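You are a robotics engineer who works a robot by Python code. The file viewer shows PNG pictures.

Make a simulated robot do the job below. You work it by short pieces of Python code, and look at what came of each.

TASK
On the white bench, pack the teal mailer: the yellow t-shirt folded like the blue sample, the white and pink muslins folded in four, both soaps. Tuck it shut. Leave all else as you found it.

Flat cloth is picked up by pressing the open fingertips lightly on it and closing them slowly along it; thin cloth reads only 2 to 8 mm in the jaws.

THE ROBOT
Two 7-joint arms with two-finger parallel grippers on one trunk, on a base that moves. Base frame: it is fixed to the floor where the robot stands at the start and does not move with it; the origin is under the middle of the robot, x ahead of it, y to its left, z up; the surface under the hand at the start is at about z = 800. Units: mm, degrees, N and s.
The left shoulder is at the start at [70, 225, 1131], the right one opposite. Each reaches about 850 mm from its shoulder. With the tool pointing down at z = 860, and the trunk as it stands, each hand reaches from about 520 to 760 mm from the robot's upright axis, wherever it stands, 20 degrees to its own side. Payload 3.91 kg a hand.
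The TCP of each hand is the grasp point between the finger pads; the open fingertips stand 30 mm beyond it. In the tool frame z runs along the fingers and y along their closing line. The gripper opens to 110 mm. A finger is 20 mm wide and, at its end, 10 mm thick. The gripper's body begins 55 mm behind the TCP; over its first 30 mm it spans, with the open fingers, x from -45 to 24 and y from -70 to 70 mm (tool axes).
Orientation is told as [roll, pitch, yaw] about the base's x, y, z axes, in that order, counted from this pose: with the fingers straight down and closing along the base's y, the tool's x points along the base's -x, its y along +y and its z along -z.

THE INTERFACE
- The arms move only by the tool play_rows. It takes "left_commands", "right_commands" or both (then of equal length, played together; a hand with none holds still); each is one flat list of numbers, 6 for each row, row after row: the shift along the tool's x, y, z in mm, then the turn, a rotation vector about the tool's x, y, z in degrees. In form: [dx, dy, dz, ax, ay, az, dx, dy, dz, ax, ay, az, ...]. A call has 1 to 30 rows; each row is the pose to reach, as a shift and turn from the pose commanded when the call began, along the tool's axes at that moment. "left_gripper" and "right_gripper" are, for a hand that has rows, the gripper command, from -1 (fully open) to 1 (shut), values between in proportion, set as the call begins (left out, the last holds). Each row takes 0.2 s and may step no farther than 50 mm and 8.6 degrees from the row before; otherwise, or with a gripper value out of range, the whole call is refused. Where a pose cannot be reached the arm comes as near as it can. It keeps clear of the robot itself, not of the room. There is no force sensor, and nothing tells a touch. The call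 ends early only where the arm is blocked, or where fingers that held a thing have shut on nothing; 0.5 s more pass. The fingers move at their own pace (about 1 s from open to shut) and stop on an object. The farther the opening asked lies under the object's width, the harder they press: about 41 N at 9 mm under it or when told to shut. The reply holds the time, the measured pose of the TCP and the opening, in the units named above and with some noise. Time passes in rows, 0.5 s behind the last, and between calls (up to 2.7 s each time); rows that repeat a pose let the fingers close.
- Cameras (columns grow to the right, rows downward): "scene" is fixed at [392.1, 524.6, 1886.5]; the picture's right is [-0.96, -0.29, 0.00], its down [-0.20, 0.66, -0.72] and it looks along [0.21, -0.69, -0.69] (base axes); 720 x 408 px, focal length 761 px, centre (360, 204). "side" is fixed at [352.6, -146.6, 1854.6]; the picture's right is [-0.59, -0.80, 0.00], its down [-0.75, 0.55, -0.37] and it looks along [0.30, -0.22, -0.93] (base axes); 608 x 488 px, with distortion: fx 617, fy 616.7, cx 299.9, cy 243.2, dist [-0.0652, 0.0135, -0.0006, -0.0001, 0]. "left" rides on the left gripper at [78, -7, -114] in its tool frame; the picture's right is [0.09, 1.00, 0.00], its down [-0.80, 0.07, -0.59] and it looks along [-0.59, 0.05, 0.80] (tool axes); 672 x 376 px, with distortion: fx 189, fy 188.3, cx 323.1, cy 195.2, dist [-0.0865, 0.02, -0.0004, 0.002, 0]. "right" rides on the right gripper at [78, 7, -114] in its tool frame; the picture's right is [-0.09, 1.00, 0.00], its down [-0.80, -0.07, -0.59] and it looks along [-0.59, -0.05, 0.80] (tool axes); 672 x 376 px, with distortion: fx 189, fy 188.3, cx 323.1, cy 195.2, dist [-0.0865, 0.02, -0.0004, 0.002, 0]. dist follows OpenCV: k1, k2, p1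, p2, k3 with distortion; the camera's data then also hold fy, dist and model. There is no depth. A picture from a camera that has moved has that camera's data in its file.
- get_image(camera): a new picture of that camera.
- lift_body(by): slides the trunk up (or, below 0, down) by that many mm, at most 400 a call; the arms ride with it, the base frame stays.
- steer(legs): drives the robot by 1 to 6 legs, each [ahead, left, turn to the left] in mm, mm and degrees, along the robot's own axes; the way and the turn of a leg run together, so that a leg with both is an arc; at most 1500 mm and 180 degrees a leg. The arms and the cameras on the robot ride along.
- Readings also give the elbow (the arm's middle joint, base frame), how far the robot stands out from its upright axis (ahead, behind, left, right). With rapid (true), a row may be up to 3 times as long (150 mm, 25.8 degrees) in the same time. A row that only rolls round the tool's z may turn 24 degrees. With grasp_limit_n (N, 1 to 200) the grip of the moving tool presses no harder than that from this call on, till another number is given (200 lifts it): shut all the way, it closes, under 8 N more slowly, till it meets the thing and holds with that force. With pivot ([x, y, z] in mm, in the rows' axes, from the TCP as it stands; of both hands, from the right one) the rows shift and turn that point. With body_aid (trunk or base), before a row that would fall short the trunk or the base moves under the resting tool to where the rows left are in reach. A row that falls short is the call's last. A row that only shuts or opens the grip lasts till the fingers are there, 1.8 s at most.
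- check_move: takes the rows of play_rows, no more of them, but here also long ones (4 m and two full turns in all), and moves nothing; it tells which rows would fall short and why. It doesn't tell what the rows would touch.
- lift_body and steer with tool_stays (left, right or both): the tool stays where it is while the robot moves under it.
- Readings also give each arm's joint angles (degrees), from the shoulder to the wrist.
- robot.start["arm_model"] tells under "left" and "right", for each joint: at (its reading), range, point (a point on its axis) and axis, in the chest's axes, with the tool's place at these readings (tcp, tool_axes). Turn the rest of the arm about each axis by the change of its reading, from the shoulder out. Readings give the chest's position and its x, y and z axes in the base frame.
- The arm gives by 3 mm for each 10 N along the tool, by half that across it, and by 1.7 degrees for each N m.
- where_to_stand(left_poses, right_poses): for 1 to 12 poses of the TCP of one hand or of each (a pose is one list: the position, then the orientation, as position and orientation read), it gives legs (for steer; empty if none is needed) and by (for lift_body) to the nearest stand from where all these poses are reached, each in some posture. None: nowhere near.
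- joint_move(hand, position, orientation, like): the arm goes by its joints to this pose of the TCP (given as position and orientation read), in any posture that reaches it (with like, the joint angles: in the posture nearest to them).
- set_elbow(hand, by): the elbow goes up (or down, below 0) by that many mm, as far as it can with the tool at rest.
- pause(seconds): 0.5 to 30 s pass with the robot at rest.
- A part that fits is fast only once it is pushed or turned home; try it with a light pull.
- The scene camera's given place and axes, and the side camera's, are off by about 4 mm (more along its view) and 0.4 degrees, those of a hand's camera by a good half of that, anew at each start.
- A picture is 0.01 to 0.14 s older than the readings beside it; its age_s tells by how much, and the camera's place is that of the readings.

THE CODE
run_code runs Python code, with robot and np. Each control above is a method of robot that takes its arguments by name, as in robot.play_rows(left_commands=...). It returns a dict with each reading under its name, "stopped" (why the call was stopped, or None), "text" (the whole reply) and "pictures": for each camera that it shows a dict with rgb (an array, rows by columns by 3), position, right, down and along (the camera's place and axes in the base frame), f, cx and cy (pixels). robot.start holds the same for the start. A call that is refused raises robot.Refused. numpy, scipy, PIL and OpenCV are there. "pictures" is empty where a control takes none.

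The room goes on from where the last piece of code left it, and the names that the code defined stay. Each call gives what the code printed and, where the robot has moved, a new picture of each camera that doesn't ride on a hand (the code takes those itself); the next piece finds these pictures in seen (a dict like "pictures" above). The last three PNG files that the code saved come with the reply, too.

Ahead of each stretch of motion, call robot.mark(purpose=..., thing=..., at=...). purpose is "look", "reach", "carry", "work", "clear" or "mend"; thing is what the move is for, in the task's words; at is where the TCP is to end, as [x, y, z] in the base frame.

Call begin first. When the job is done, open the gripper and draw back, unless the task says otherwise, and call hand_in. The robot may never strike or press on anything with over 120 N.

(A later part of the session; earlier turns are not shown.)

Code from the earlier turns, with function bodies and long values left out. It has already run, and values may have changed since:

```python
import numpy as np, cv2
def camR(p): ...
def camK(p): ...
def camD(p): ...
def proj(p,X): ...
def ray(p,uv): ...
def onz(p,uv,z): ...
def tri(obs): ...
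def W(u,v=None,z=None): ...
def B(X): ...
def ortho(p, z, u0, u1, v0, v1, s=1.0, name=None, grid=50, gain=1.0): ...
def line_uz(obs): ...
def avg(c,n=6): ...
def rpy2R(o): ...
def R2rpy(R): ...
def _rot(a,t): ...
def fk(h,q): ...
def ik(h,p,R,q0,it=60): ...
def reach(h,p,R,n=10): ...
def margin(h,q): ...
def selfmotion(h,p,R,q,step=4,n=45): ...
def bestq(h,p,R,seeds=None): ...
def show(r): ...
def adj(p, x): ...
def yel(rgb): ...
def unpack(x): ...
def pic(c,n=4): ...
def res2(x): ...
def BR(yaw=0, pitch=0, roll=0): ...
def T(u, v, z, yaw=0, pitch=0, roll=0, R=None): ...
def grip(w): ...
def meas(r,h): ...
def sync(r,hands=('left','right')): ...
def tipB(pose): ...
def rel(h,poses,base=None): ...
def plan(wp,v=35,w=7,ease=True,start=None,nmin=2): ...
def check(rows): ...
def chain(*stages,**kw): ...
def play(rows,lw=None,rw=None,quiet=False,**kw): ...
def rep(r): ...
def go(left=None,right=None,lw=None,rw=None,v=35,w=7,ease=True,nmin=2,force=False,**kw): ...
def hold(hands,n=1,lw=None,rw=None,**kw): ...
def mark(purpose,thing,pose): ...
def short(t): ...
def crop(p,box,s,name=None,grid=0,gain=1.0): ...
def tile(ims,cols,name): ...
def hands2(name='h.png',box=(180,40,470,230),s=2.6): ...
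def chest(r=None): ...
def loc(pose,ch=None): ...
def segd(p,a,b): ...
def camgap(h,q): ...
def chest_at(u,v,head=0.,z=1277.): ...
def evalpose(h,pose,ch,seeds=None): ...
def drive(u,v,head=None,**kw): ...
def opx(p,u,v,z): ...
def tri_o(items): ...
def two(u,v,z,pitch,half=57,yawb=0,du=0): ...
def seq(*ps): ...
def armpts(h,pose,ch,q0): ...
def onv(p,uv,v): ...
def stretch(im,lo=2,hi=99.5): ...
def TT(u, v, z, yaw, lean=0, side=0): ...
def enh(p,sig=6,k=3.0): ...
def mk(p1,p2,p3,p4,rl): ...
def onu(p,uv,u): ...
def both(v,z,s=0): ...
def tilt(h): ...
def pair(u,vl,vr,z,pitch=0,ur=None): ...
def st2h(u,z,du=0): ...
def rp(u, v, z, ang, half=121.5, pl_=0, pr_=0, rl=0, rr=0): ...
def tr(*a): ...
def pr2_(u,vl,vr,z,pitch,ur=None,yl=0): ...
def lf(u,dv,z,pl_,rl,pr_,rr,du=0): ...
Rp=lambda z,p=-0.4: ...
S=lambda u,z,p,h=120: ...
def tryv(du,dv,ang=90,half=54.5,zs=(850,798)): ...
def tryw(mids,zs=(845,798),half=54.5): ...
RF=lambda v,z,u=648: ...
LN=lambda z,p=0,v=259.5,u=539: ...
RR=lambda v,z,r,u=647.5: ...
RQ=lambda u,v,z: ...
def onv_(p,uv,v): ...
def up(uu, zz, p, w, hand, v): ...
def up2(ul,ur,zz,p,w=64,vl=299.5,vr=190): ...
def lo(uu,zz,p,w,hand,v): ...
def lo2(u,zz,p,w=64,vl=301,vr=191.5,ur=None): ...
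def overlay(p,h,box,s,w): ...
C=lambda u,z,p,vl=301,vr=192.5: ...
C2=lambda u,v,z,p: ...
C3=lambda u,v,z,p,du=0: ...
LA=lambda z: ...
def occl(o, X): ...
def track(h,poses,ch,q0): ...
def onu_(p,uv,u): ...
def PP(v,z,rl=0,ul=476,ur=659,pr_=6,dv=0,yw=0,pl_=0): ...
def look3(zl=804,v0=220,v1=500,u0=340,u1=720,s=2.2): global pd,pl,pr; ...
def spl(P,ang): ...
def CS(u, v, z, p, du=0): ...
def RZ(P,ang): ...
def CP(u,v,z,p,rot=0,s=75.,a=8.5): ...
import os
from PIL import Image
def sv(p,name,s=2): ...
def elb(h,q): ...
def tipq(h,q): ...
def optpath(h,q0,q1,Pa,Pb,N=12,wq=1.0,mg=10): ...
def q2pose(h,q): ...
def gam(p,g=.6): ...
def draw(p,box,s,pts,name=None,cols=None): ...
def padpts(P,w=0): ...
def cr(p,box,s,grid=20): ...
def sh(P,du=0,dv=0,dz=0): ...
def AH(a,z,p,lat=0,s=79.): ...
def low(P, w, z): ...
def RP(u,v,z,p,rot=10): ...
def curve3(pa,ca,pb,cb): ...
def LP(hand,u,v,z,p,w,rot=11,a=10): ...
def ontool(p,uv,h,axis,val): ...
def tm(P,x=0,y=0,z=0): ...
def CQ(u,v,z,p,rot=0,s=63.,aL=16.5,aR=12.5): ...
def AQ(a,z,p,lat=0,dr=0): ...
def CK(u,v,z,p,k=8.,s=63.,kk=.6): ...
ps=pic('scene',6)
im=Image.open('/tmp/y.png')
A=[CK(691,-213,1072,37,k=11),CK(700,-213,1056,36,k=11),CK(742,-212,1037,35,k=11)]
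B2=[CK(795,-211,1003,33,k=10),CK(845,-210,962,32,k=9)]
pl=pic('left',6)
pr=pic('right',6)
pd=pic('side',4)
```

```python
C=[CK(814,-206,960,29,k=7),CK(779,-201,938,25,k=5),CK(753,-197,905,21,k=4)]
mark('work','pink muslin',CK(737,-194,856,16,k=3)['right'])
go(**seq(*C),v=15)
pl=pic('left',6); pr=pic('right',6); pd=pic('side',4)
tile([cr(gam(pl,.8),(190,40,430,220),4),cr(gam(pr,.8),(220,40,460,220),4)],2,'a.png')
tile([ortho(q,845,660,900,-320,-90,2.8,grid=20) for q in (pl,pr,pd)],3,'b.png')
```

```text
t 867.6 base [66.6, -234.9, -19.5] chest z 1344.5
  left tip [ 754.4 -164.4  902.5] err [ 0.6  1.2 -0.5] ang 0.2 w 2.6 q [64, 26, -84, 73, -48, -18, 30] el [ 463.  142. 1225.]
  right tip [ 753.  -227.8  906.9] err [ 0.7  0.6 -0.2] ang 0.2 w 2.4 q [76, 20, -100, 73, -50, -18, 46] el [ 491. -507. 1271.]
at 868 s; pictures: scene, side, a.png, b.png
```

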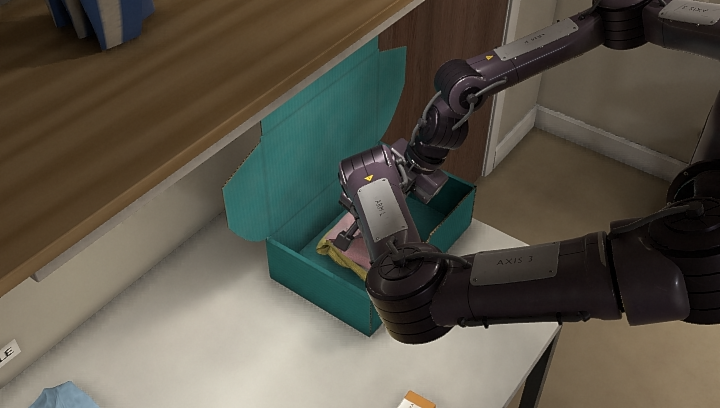

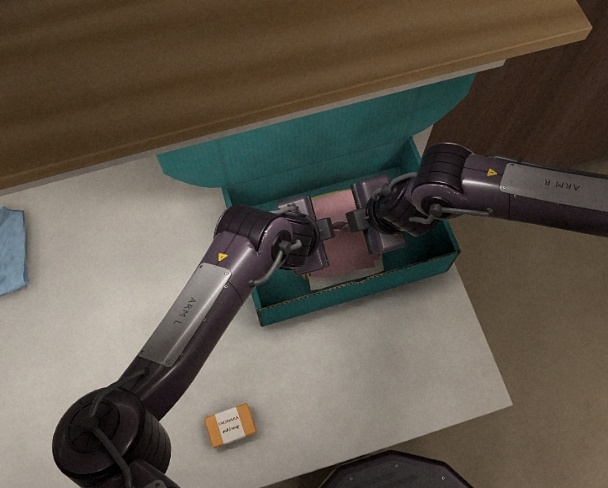

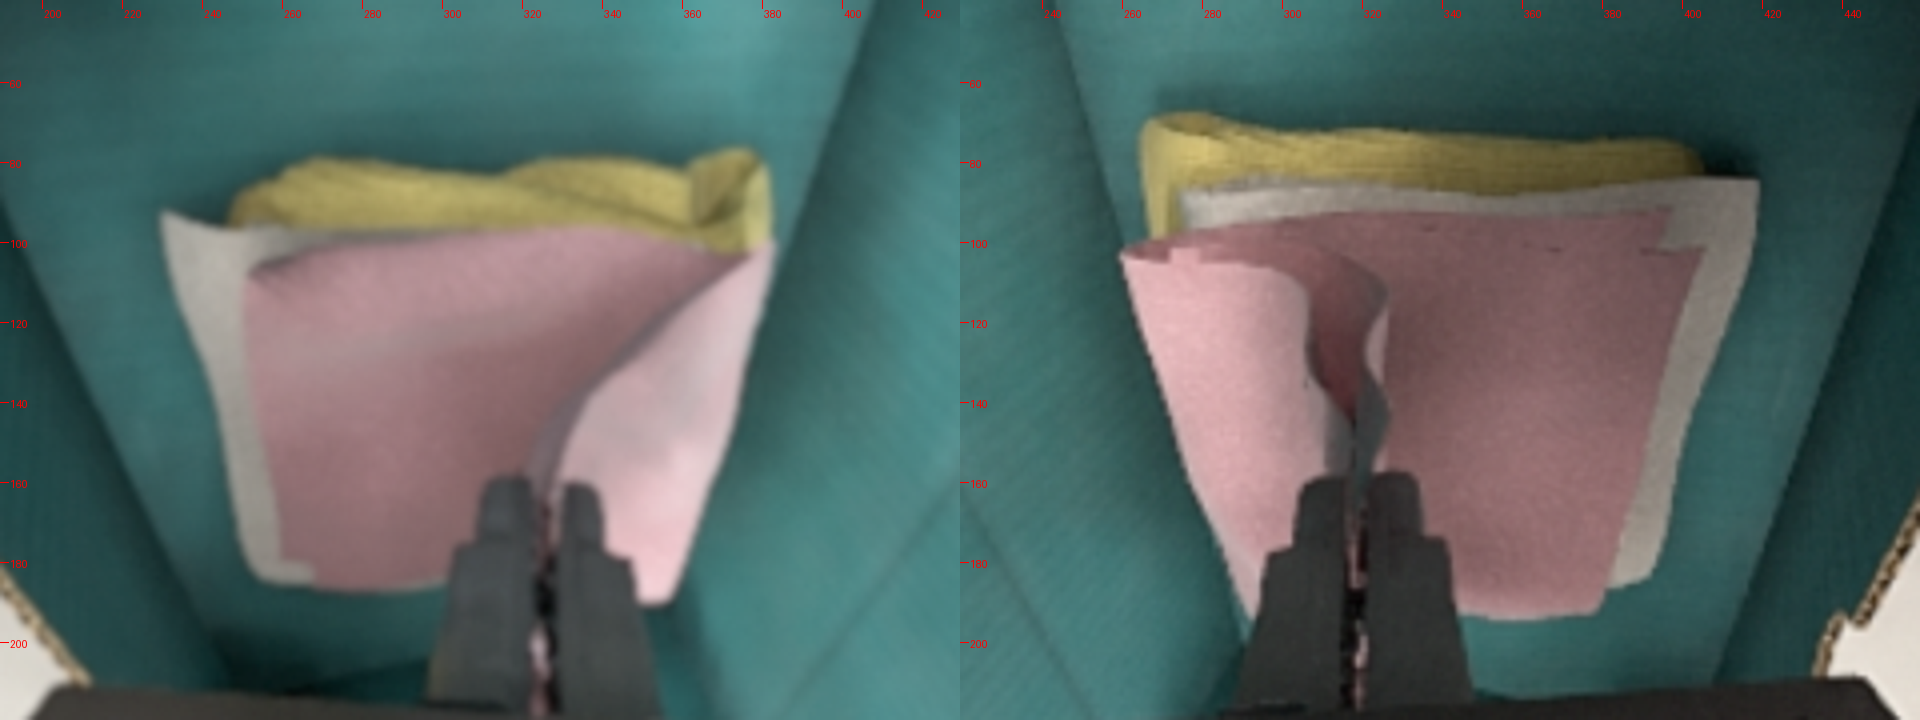

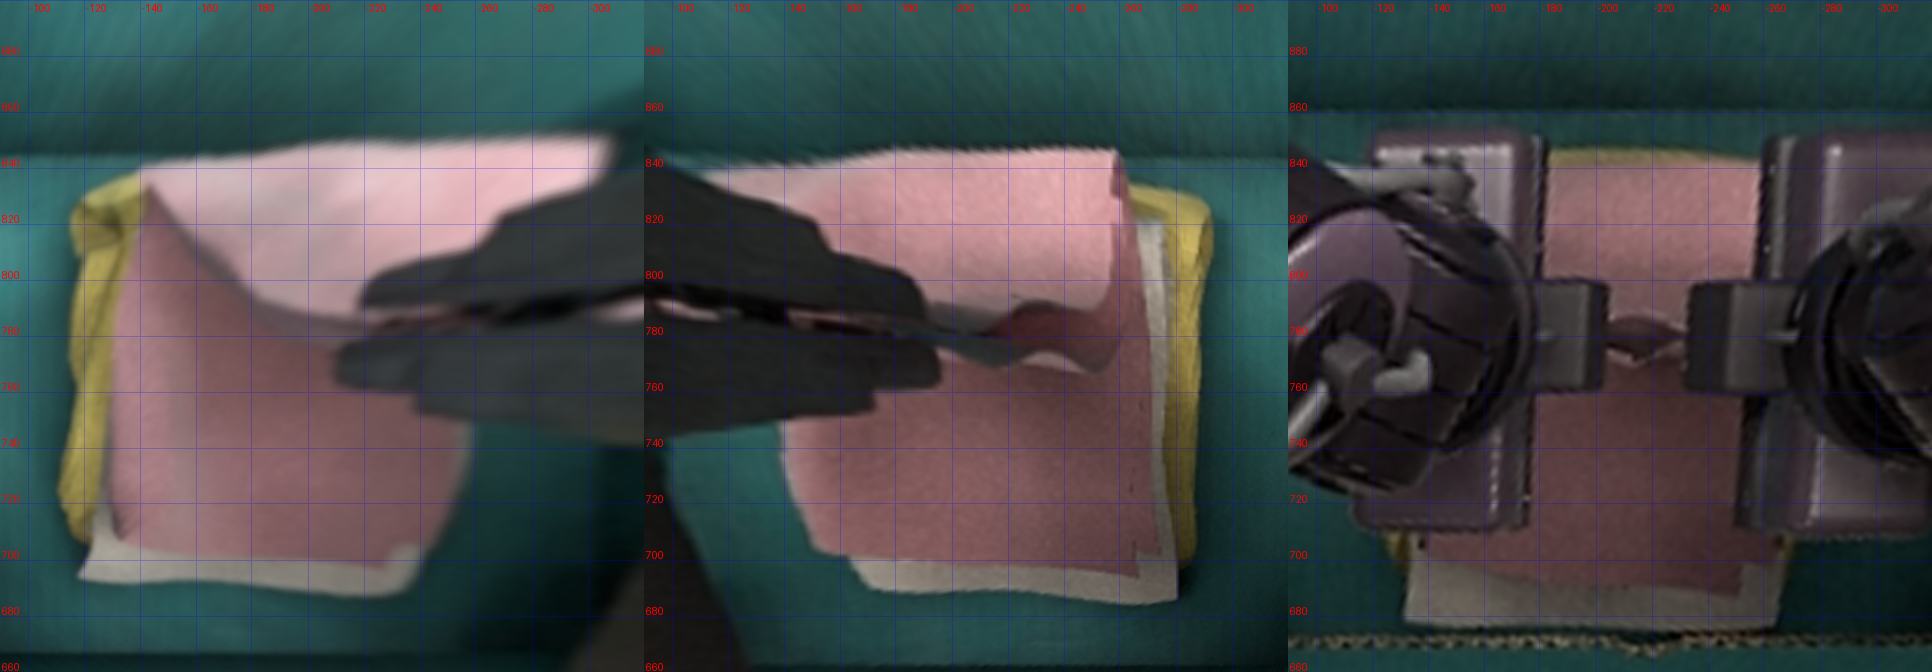

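```python
D=[CK(741,-195,877,17,k=3),CK(736,-194,859,14,k=2)]
go(**seq(*D),v=10)
p1=pic('right',4); l1=pic('left',4)
mark('clear','pink muslin',CK(722,-194,940,20,k=2,s=80)['right'])
hold(['left','right'],3,lw=26,rw=26,grasp_limit_n=200,quiet=True)
p2=pic('right',4); l2=pic('left',4)
tile([cr(gam(l1,.8),(240,60,430,220),3),cr(gam(p1,.8),(220,60,410,220),3),cr(gam(l2,.8),(240,60,430,220),3),cr(gam(p2,.8),(220,60,410,220),3)],2,'a.png')
```

```text
t 869.4 base [66.6, -234.9, -19.5] chest z 1343.4
  left tip [ 737.4 -161.4  857.8] err [ 1.1  1.1 -0.1] ang 0.2 w 2.6 q [62, 22, -84, 64, -51, -14, 29] el [ 466.  120. 1211.]
  right tip [ 736.4 -224.9  859.8] err [ 0.7  0.5 -0.3] ang 0.4 w 2.4 q [73, 16, -102, 64, -49, -11, 44] el [ 491. -487. 1252.]
at 875 s; pictures: scene, side, a.png
```

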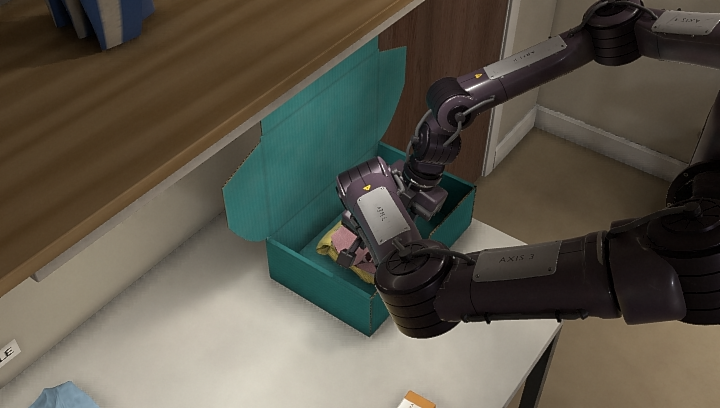

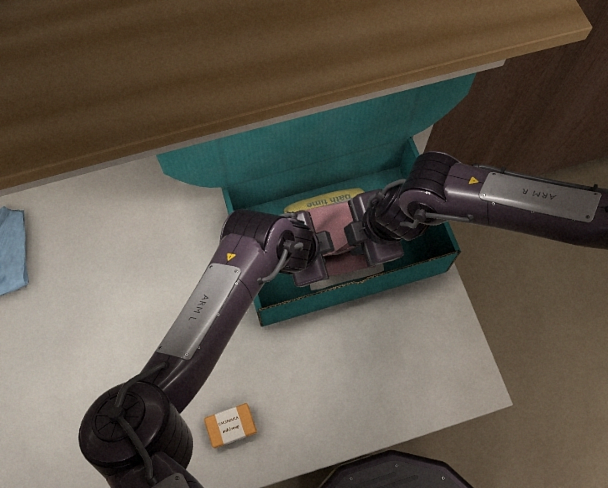

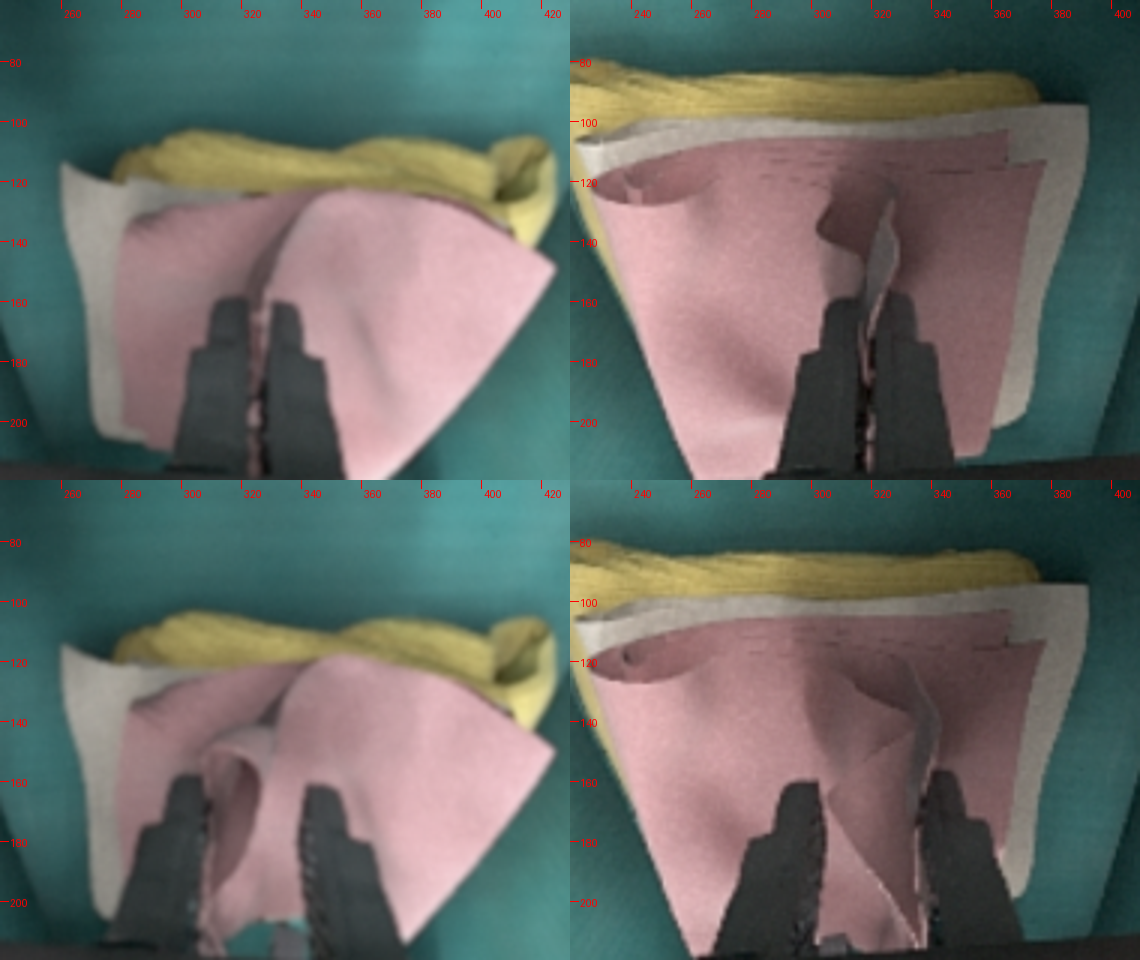

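```python
E=[CK(716,-194,864,14,k=2,s=67),CK(696,-194,878,16,k=1,s=72),CK(690,-194,950,20,k=0,s=90)]
go(**seq(*E),v=[10,12,25])
pl=pic('left',6); pr=pic('right',6); pd=pic('side',4); ps=pic('scene',4)
tile([cr(gam(pl,.8),(240,40,440,200),4.6),cr(gam(pr,.8),(200,40,400,200),4.6)],2,'a.png')
tile([ortho(q,845,660,900,-320,-90,2.8,grid=20) for q in (pl,pr,pd)],3,'b.png')
```

```text
t 877.4 base [66.6, -234.9, -19.5] chest z 1344.2
  left tip [ 691.9 -147.5  949.6] err [ 1.9  1.5 -0.4] ang 0.3 w 25.7 q [65, 35, -81, 94, -58, -25, 42] el [ 446.  185. 1240.]
  right tip [ 691.4 -238.6  950.1] err [1.4 0.4 0.1] ang 0.3 w 26.4 q [79, 31, -98, 94, -55, -21, 54] el [ 475. -559. 1291.]
at 877 s; pictures: scene, side, a.png, b.png
```

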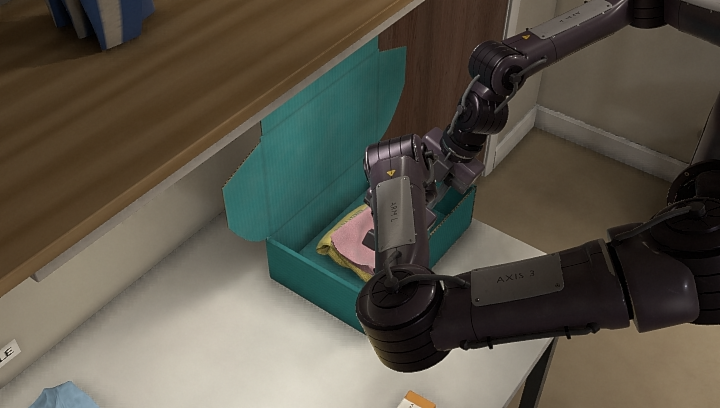

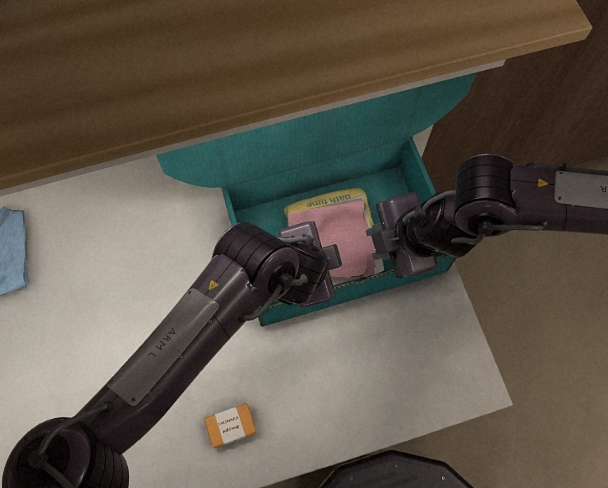

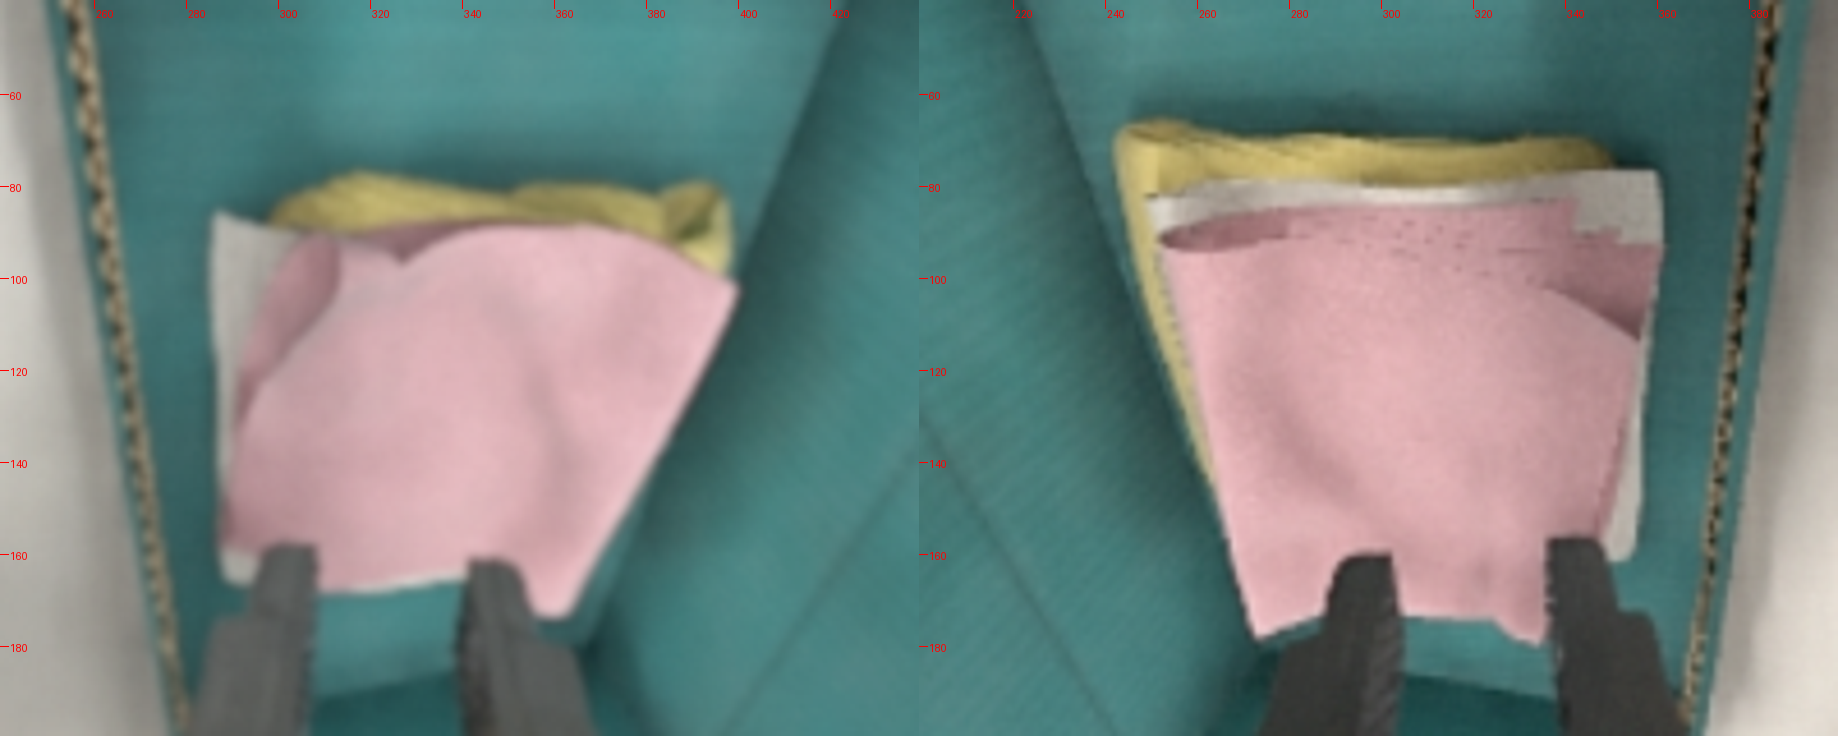

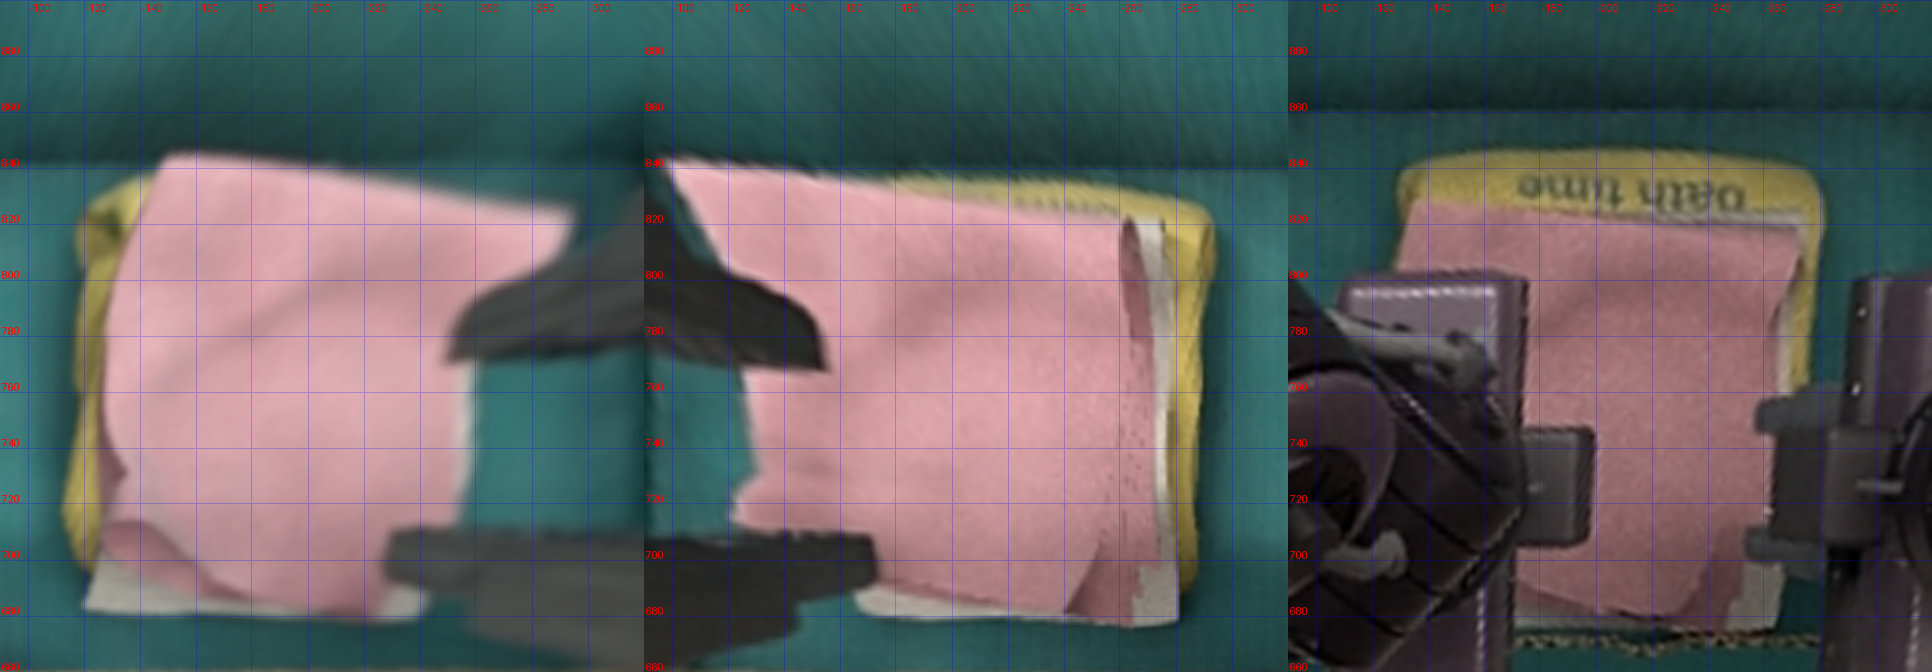

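```python
S=robot.start['pictures']; print(S.keys())
sv(S['scene'],'a.png',2); sv(S['side'],'b.png',2)
if 'left' in S:
    a=sv(S['left'],None,2); b=sv(S['right'],None,2); c_=Image.new('RGB',(a.width,a.height*2)); c_.paste(a,(0,0)); c_.paste(b,(0,a.height)); c_.save('c.png')
print(robot.start['text'][:3000])
```

```text
dict_keys(['scene', 'right', 'left', 'side'])
t: 0.0
left_position: [306.9, -2.6, 1040.8]
left_orientation: [0.1, 0.2, 0.0]
left_gripper_width: 110.0
left_joint angles: [155.0, 14.3, -112.7, 124.0, -46.3, 48.9, -153.4]
left_elbow: [202.0, 281.0, 1395.0]
right_position: [411.7, -456.3, 998.2]
right_orientation: [0.2, 0.0, 0.0]
right_gripper_width: 110.0
right_joint angles: [-7.9, 129.1, 1.4, 103.9, -70.8, 35.3, 113.4]
right_elbow: [116.0, -458.0, 1316.0]
trunk travel left (down, up): [-626.0, 314.0]
robot x, y, heading: [-1.5, 0.2, 0.1]
stands out: [460.0, 260.0, 350.0, 530.0]
chest position: [3.3, -2.0, 1130.9]
chest axes: [[1.0, 0.0, -0.0029], [0.0, 1.0, 0.0018], [0.0029, -0.0018, 1.0]]
at 877 s; pictures: a.png, b.png, c.png
```

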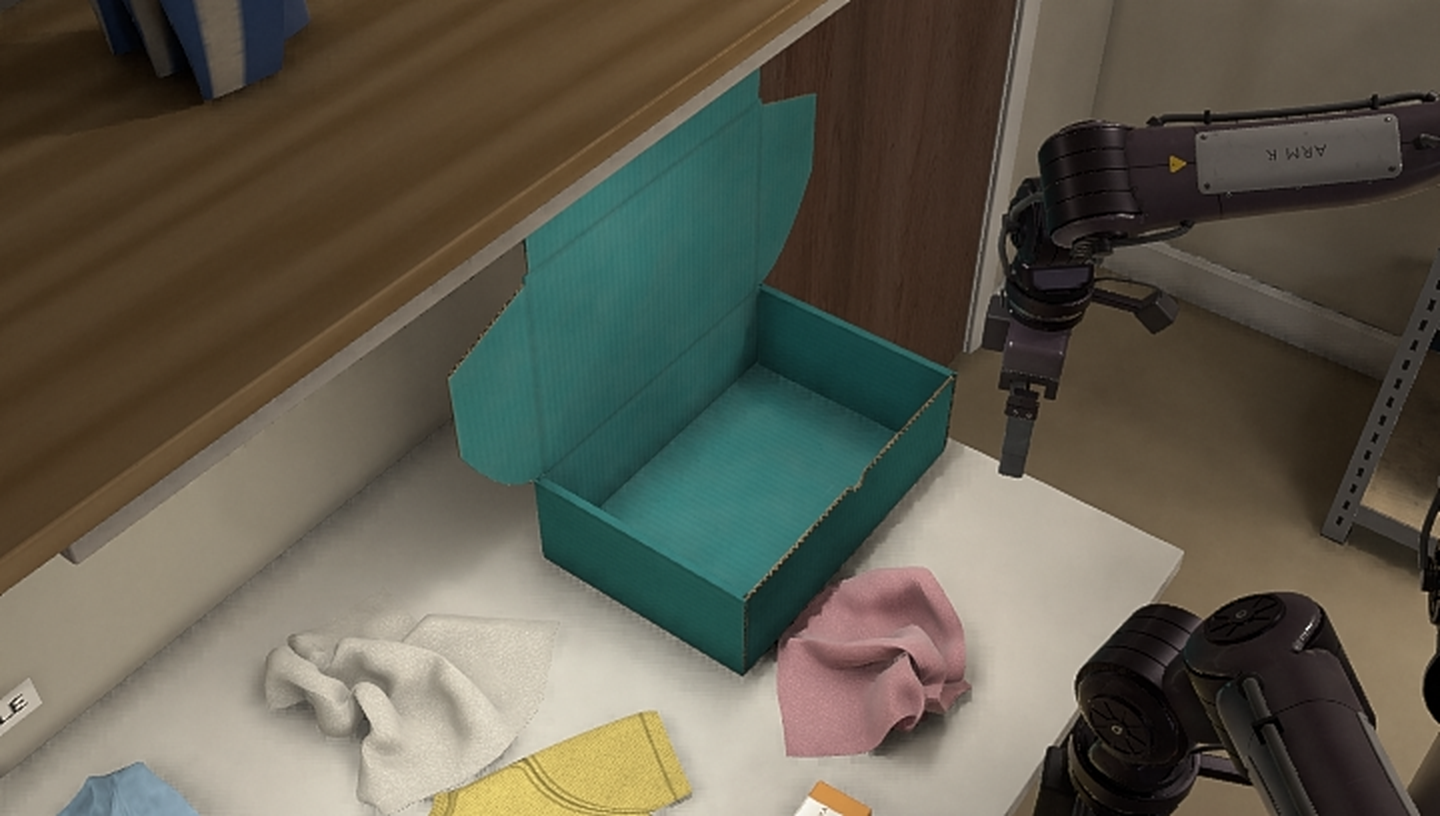

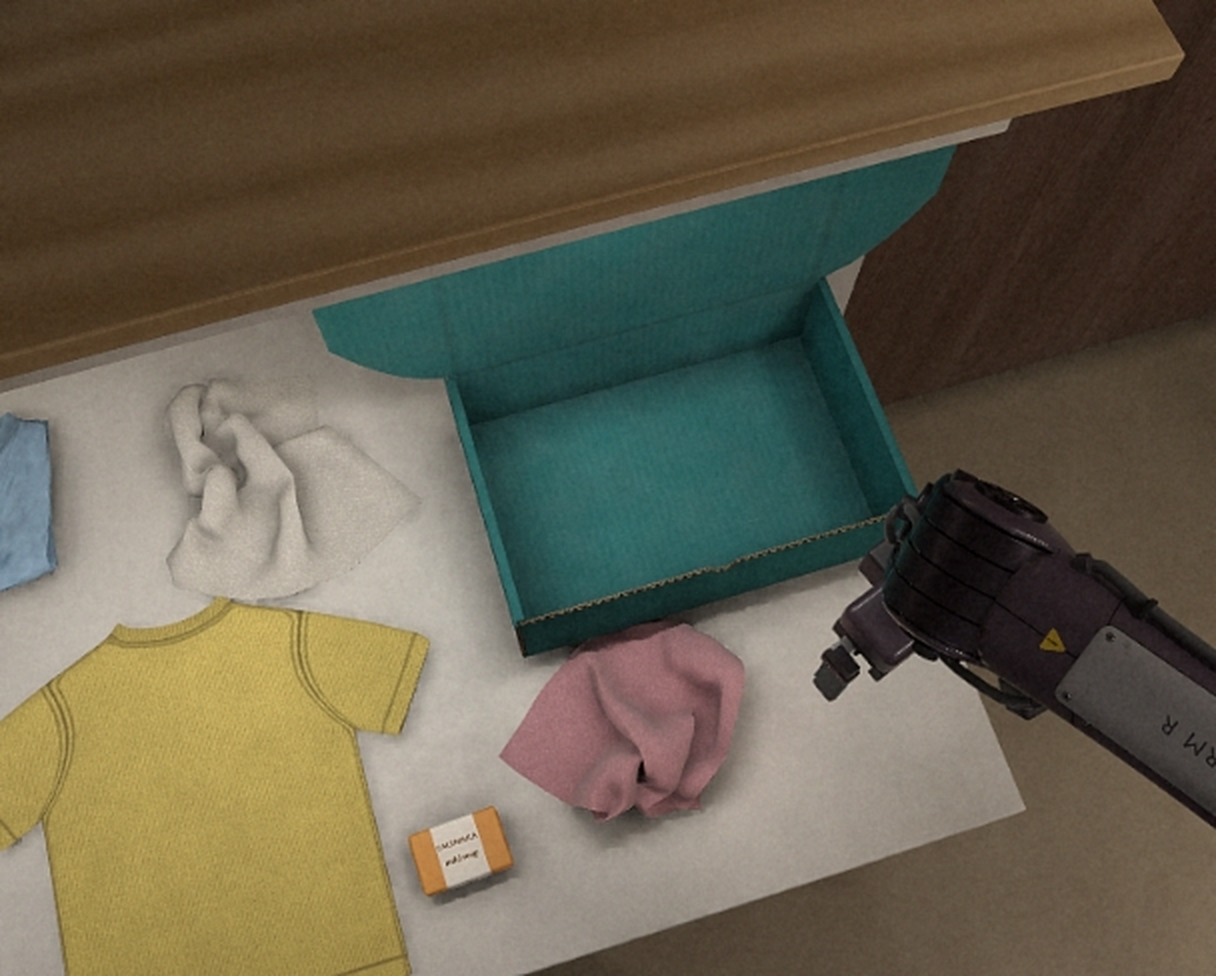

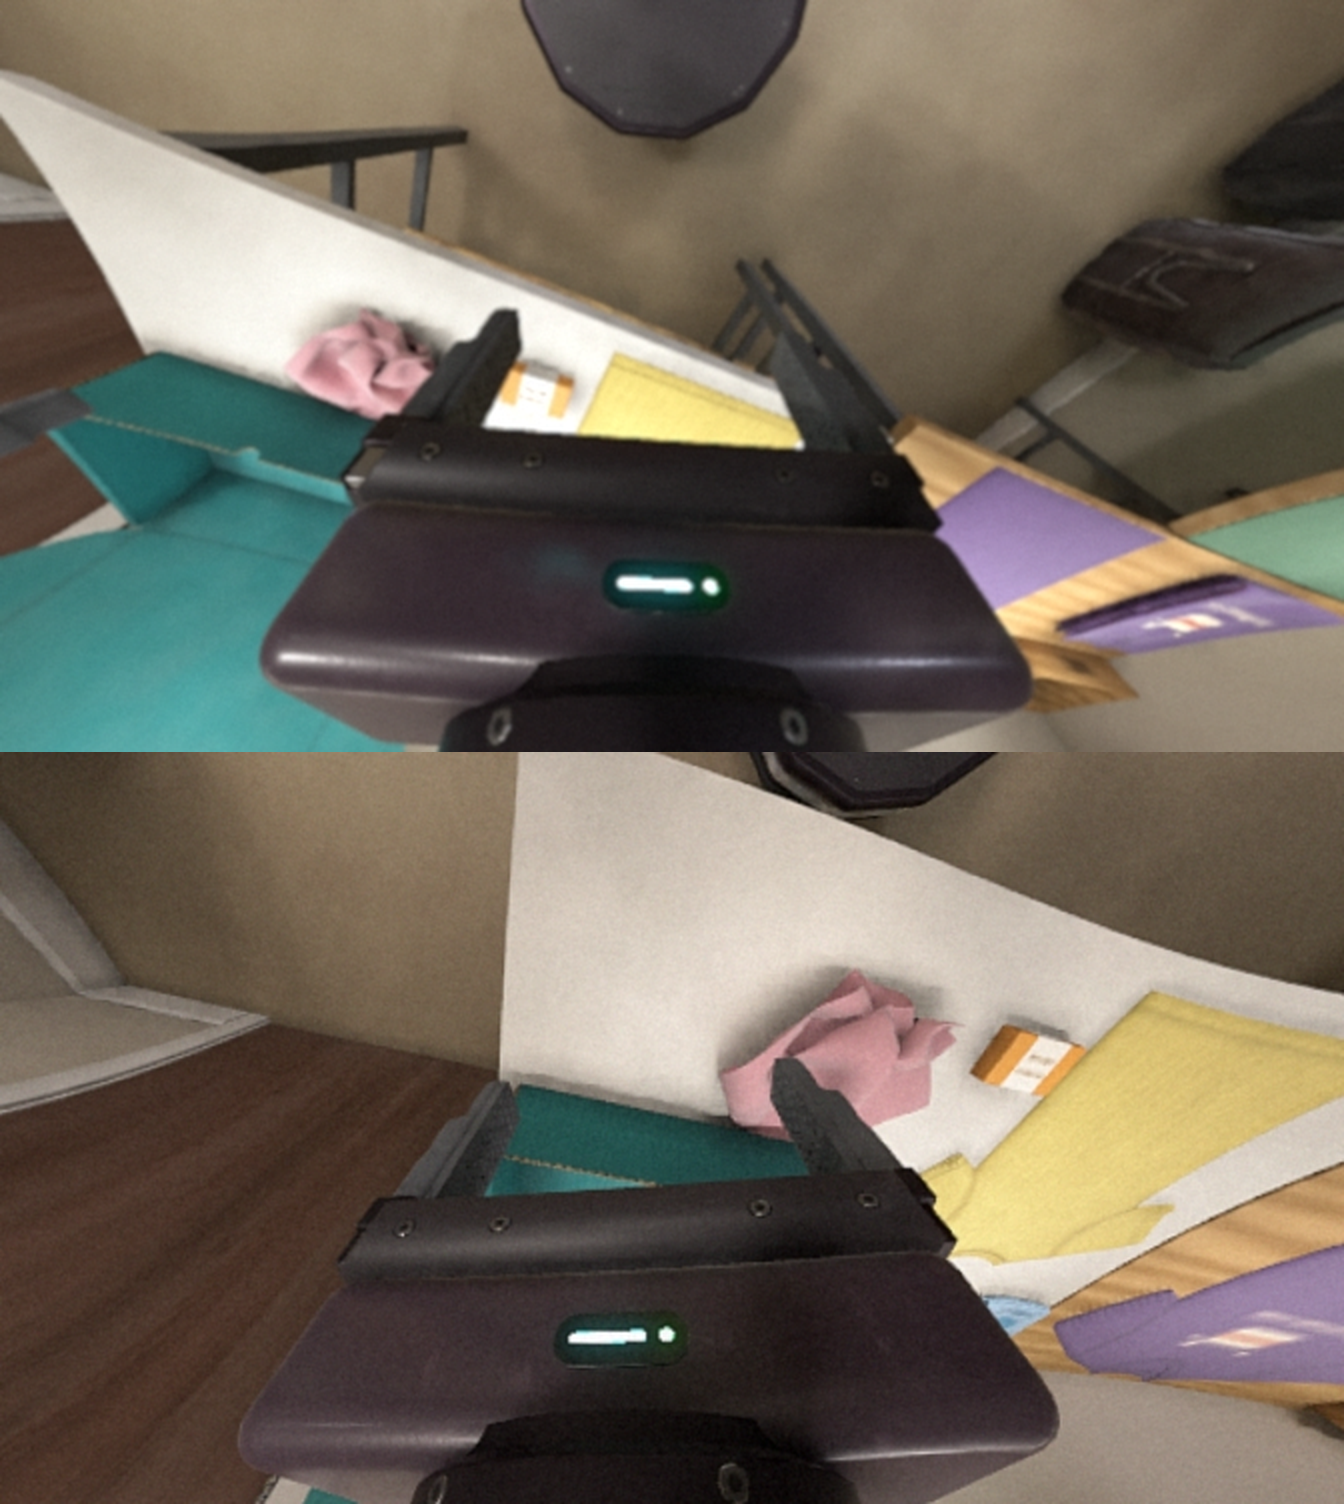

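```python
CAMT={'left':(np.array([78,-7,-114.]),np.array([[0.09,1,0],[-0.8,0.07,-0.59],[-0.59,0.05,0.8]])),'right':(np.array([78,7,-114.]),np.array([[-0.09,1,0],[-0.8,-0.07,-0.59],[-0.59,-0.05,0.8]]))}
def vcam(h,P):
    o,A=CAMT[h]; A=A/np.linalg.norm(A,axis=1,keepdims=True); A=A@P[1].T
    return dict(position=P[0]+P[1]@o,right=A[0],down=A[1],along=A[2],f=189,fy=188.3,cx=323.1,cy=195.2,dist=[-0.0865,0.02,-0.0004,0.002,0])
U_,V_=np.meshgrid(np.arange(905,1080,20.),np.arange(-390,-20,20.)); WP=np.c_[U_.ravel(),V_.ravel(),np.full(U_.size,815.)]
def visible(h,P,pts=WP):
    p=vcam(h,P); uv=proj(p,W(pts)); ok=(uv[:,0]>5)&(uv[:,0]<667)&(uv[:,1]>5)&(uv[:,1]<371)
    ok&=~((uv[:,1]>205)&(uv[:,0]>125)&(uv[:,0]<530)); ok&=~((uv[:,1]>155)&(abs(uv[:,0]-322)<45))
    o=B(p['position'])
    if o[0]<886:
        t=(886-o[0])/(pts[:,0]-o[0]); X=o+(pts-o)*t[:,None]
        dv=np.maximum(np.maximum(X[:,1]+34,-383-X[:,1]),0)
        ok&=~((dv==0)|((dv<97)&(X[:,2]>903)&(X[:,2]<1120)))
    return ok
def handpts(h,P,w=26):
    L=[]
    for x in (-45,24):
        for y in (-70,0,70):
            for z in (-55,-85,-130): L.append([x,y,z])
    for y in (-w/2-10,w/2+10):
        for x in (-10,10):
            for z in (30,0,-30): L.append([x,y,z])
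    for y in (-25,25):
        for x in (65,100):
            for z in (-100,-135): L.append([x,y,z])
    for z in (-160,-200,-240,-265):
        for a in range(8): L.append([50*np.cos(a*np.pi/4),50*np.sin(a*np.pi/4),z])
    return B(P[0]+np.array(L,float)@P[1].T)
def boxd(X,lo_,hi_): return np.linalg.norm(np.maximum(np.maximum(np.array(lo_)-X,X-np.array(hi_)),0),axis=-1)
def clear(h,P,w=26):
    X=handpts(h,P,w)
    return min(boxd(X,[654,-383,800],[886,-34,903]).min(),boxd(X,[880,-480,903],[893,63,1220]).min(),boxd(X,[399,-401,775],[1090,510,800]).min(),boxd(X,[685,-600,1365],[1090,900,1450]).min())
ch=chest(); out=[]
for h,sg in (('right',-1),('left',1)):
  res=[]
  for u in (820,860,900,940):
    for dv in (130,180,240,300):
      v=(-383-dv) if sg<0 else (-34+dv)
      for z in (860,920,980):
        for p in (40,55,70):
          for a in (0,20,40,55):
            P=spl(T(u,v,z,yaw=-90*sg,pitch=p),-a)
            if clear(h,P)<35: continue
            f=visible(h,P).mean()
            if f>.6: res.append((round(f,2),u,v,z,p,a))
  res.sort(reverse=True); n=0
  for r_ in res:
    f,u,v,z,p,a=r_; P=spl(T(u,v,z,yaw=-90*sg,pitch=p),-a); e=evalpose(h,P,ch)
    if e!='--':
        print(h,r_,e,round(clear(h,P))); n+=1
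        if n>=10: break
```

```text
right (np.float64(0.63), 820, -513, 920, 70, 40) 43 [41, 46, -68, 46, 1, 44, -19] 61
right (np.float64(0.63), 820, -513, 920, 55, 40) 47 [55, 49, -90, 49, 0, 40, 0] 58
left (np.float64(0.76), 820, 96, 920, 55, 55) 12 [55, 30, -90, 14, -1, 70, -1] 56
left (np.float64(0.71), 820, 146, 980, 55, 55) 24 [61, 42, -93, 27, -1, 70, 3] 94
left (np.float64(0.71), 820, 146, 980, 40, 55) 15 [66, 36, -105, 18, 0, 76, 20] 91
left (np.float64(0.68), 820, 146, 980, 70, 55) 22 [55, 40, -81, 25, -2, 72, -14] 98
left (np.float64(0.62), 820, 96, 920, 55, 40) 52 [55, 50, -90, 54, 0, 36, 0] 58
left (np.float64(0.61), 900, 146, 980, 70, 40) 7 [59, 28, -81, 10, -1, 59, -11] 75
left (np.float64(0.61), 820, 96, 920, 70, 40) 48 [40, 46, -68, 51, 1, 39, -20] 61
at 877 s; pictures: none, as the robot has not moved
```

```python
import glob,json
fs=sorted(glob.glob('pics/*.json')); print(len(fs),fs[:4],fs[-2:])
print(open(fs[-1]).read()[:900])
```

```text
7061 ['pics/000_left.json', 'pics/000_right.json', 'pics/000_scene.json', 'pics/000_side.json'] ['pics/998_side.json', 'pics/999_side.json']
{"position": [352.6, -146.6, 1854.6], "right": [-0.5935, -0.8048, 0.0], "down": [-0.7482, 0.5518, -0.3685], "along": [0.2966, -0.2187, -0.9296], "f": 617.0, "cx": 299.9, "cy": 243.2, "fy": 616.7, "dist": [-0.0652, 0.0135, -0.0006, -0.0001, 0], "model": "radial", "age_s": 0.037}
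at 877 s; pictures: none, as the robot has not moved
```

```python
CAMS=[]; seenpos=set()
for f in fs:
    nm=os.path.basename(f)[:-5]; k,cam=nm.split('_')[0],nm.split('_')[1]
    if cam not in('left','right'): continue
    j=json.load(open(f)); key=(cam,)+tuple(np.round(np.array(j['position'])/8).astype(int))+tuple(np.round(np.array(j['along'])*20).astype(int))
    if key in seenpos: continue
    seenpos.add(key); j['name']=nm; j['k']=int(k); j['cam']=cam; CAMS.append(j)
CAMS.sort(key=lambda j:j['k']); print(len(CAMS))
def visp(p,pts):
    uv=proj(p,W(pts)); ok=(uv[:,0]>5)&(uv[:,0]<667)&(uv[:,1]>5)&(uv[:,1]<371)
    ok&=~((uv[:,1]>205)&(uv[:,0]>125)&(uv[:,0]<530)); ok&=~((uv[:,1]>155)&(abs(uv[:,0]-322)<45))
    o=B(p['position'])
    if o[0]<886:
        t=(886-o[0])/(pts[:,0]-o[0]); X=o+(pts-o)*t[:,None]
        dv=np.maximum(np.maximum(X[:,1]+34,-383-X[:,1]),0)
        ok&=~((pts[:,0]>886)&((dv==0)|((dv<97)&(X[:,2]>903)&(X[:,2]<1120))))
    return ok
V=np.array([visp(j,WP) for j in CAMS]); cnt=V.sum(0).reshape(U_.shape)
for i in range(U_.shape[1]-1,-1,-1): print(int(U_[0,i]),' '.join('%3d'%c for c in cnt[::-1,i]))
print('   ',' '.join('%3d'%abs(v) for v in V_[::-1,0]))
for i in np.argsort(-V.sum(1))[:8]: print(CAMS[i]['name'],B(CAMS[i]['position']).round(),V[i].mean().round(2))
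```

```text
365
1065  53  48  40  37  37  29  24  18  10   8   8   8   6   5   5   3   2   0   0
1045  54  45  38  35  32  25  18  10   8   8   7   6   5   3   2   0   0   0   0
1025  51  45  37  32  27  18  10   8   8   7   6   5   2   0   0   0   0   0   0
1005  48  44  35  33  25  15   8   8   7   6   3   2   0   0   0   0   0   0   0
985  55  46  34  25  17   9   8   7   6   2   0   0   0   0   0   0   0   0   0
965  63  45  35  18  10   8   7   2   0   0   0   0   0   0   0   0   0   0   2
945  64  38  26  10   8   4   0   0   0   0   0   0   0   0   0   0   0   0   7
925  64  38  10   8   0   0   0   0   0   0   0   0   0   0   0   0   0   0   8
905  71  13   0   0   0   0   0   0   0   0   0   0   0   0   0   0   0   0  13
     30  50  70  90 110 130 150 170 190 210 230 250 270 290 310 330 350 370 390
1004_right [667. 368. 947.] 0.44
1017_right [667. 369. 951.] 0.44
816_right [675. 313. 963.] 0.39
844_right [672. 314. 947.] 0.37
233_right [538. 553. 970.] 0.35
2333_left [654. 336. 999.] 0.33
862_right [674. 307. 947.] 0.32
1751_left [608. 304. 984.] 0.25
at 877 s; pictures: none, as the robot has not moved
```

```python
def ld(nm):
    j=json.load(open('pics/'+nm+'.json')); j['rgb']=np.array(Image.open('pics/'+nm+'.png').convert('RGB')); return j
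U2,V2=np.meshgrid(np.arange(420,1080,30.),np.arange(540,1500,30.)); TP=np.c_[U2.ravel(),V2.ravel(),np.full(U2.size,800.)]
sc=[]
for j in CAMS:
    ok=visp(j,TP); o=B(j['position']); d=TP-o; dist=np.linalg.norm(d,axis=1); sc.append((ok*(-d[:,2])/dist**3)[TP[:,1]>800].sum()*1e6)
best=[CAMS[i]['name'] for i in np.argsort(sc)[::-1][:6]]; print(best,[B(CAMS[i]['position']).round().tolist() for i in np.argsort(sc)[::-1][:6]])
tile([sv(ld(n),None,1.45) for n in best],2,'a.png')
tile([sv(ld(n),None,1.45) for n in ['1004_right','233_right','2333_left','1751_left']],2,'b.png')
```

```text
['5471_left', '5483_right', '5481_right', '090_left', '233_right', '040_left'] [[385.0, 449.0, 1125.0], [702.0, 397.0, 1142.0], [702.0, 397.0, 1142.0], [367.0, 227.0, 1116.0], [538.0, 553.0, 970.0], [272.0, 152.0, 1116.0]]
at 877 s; pictures: a.png, b.png
```

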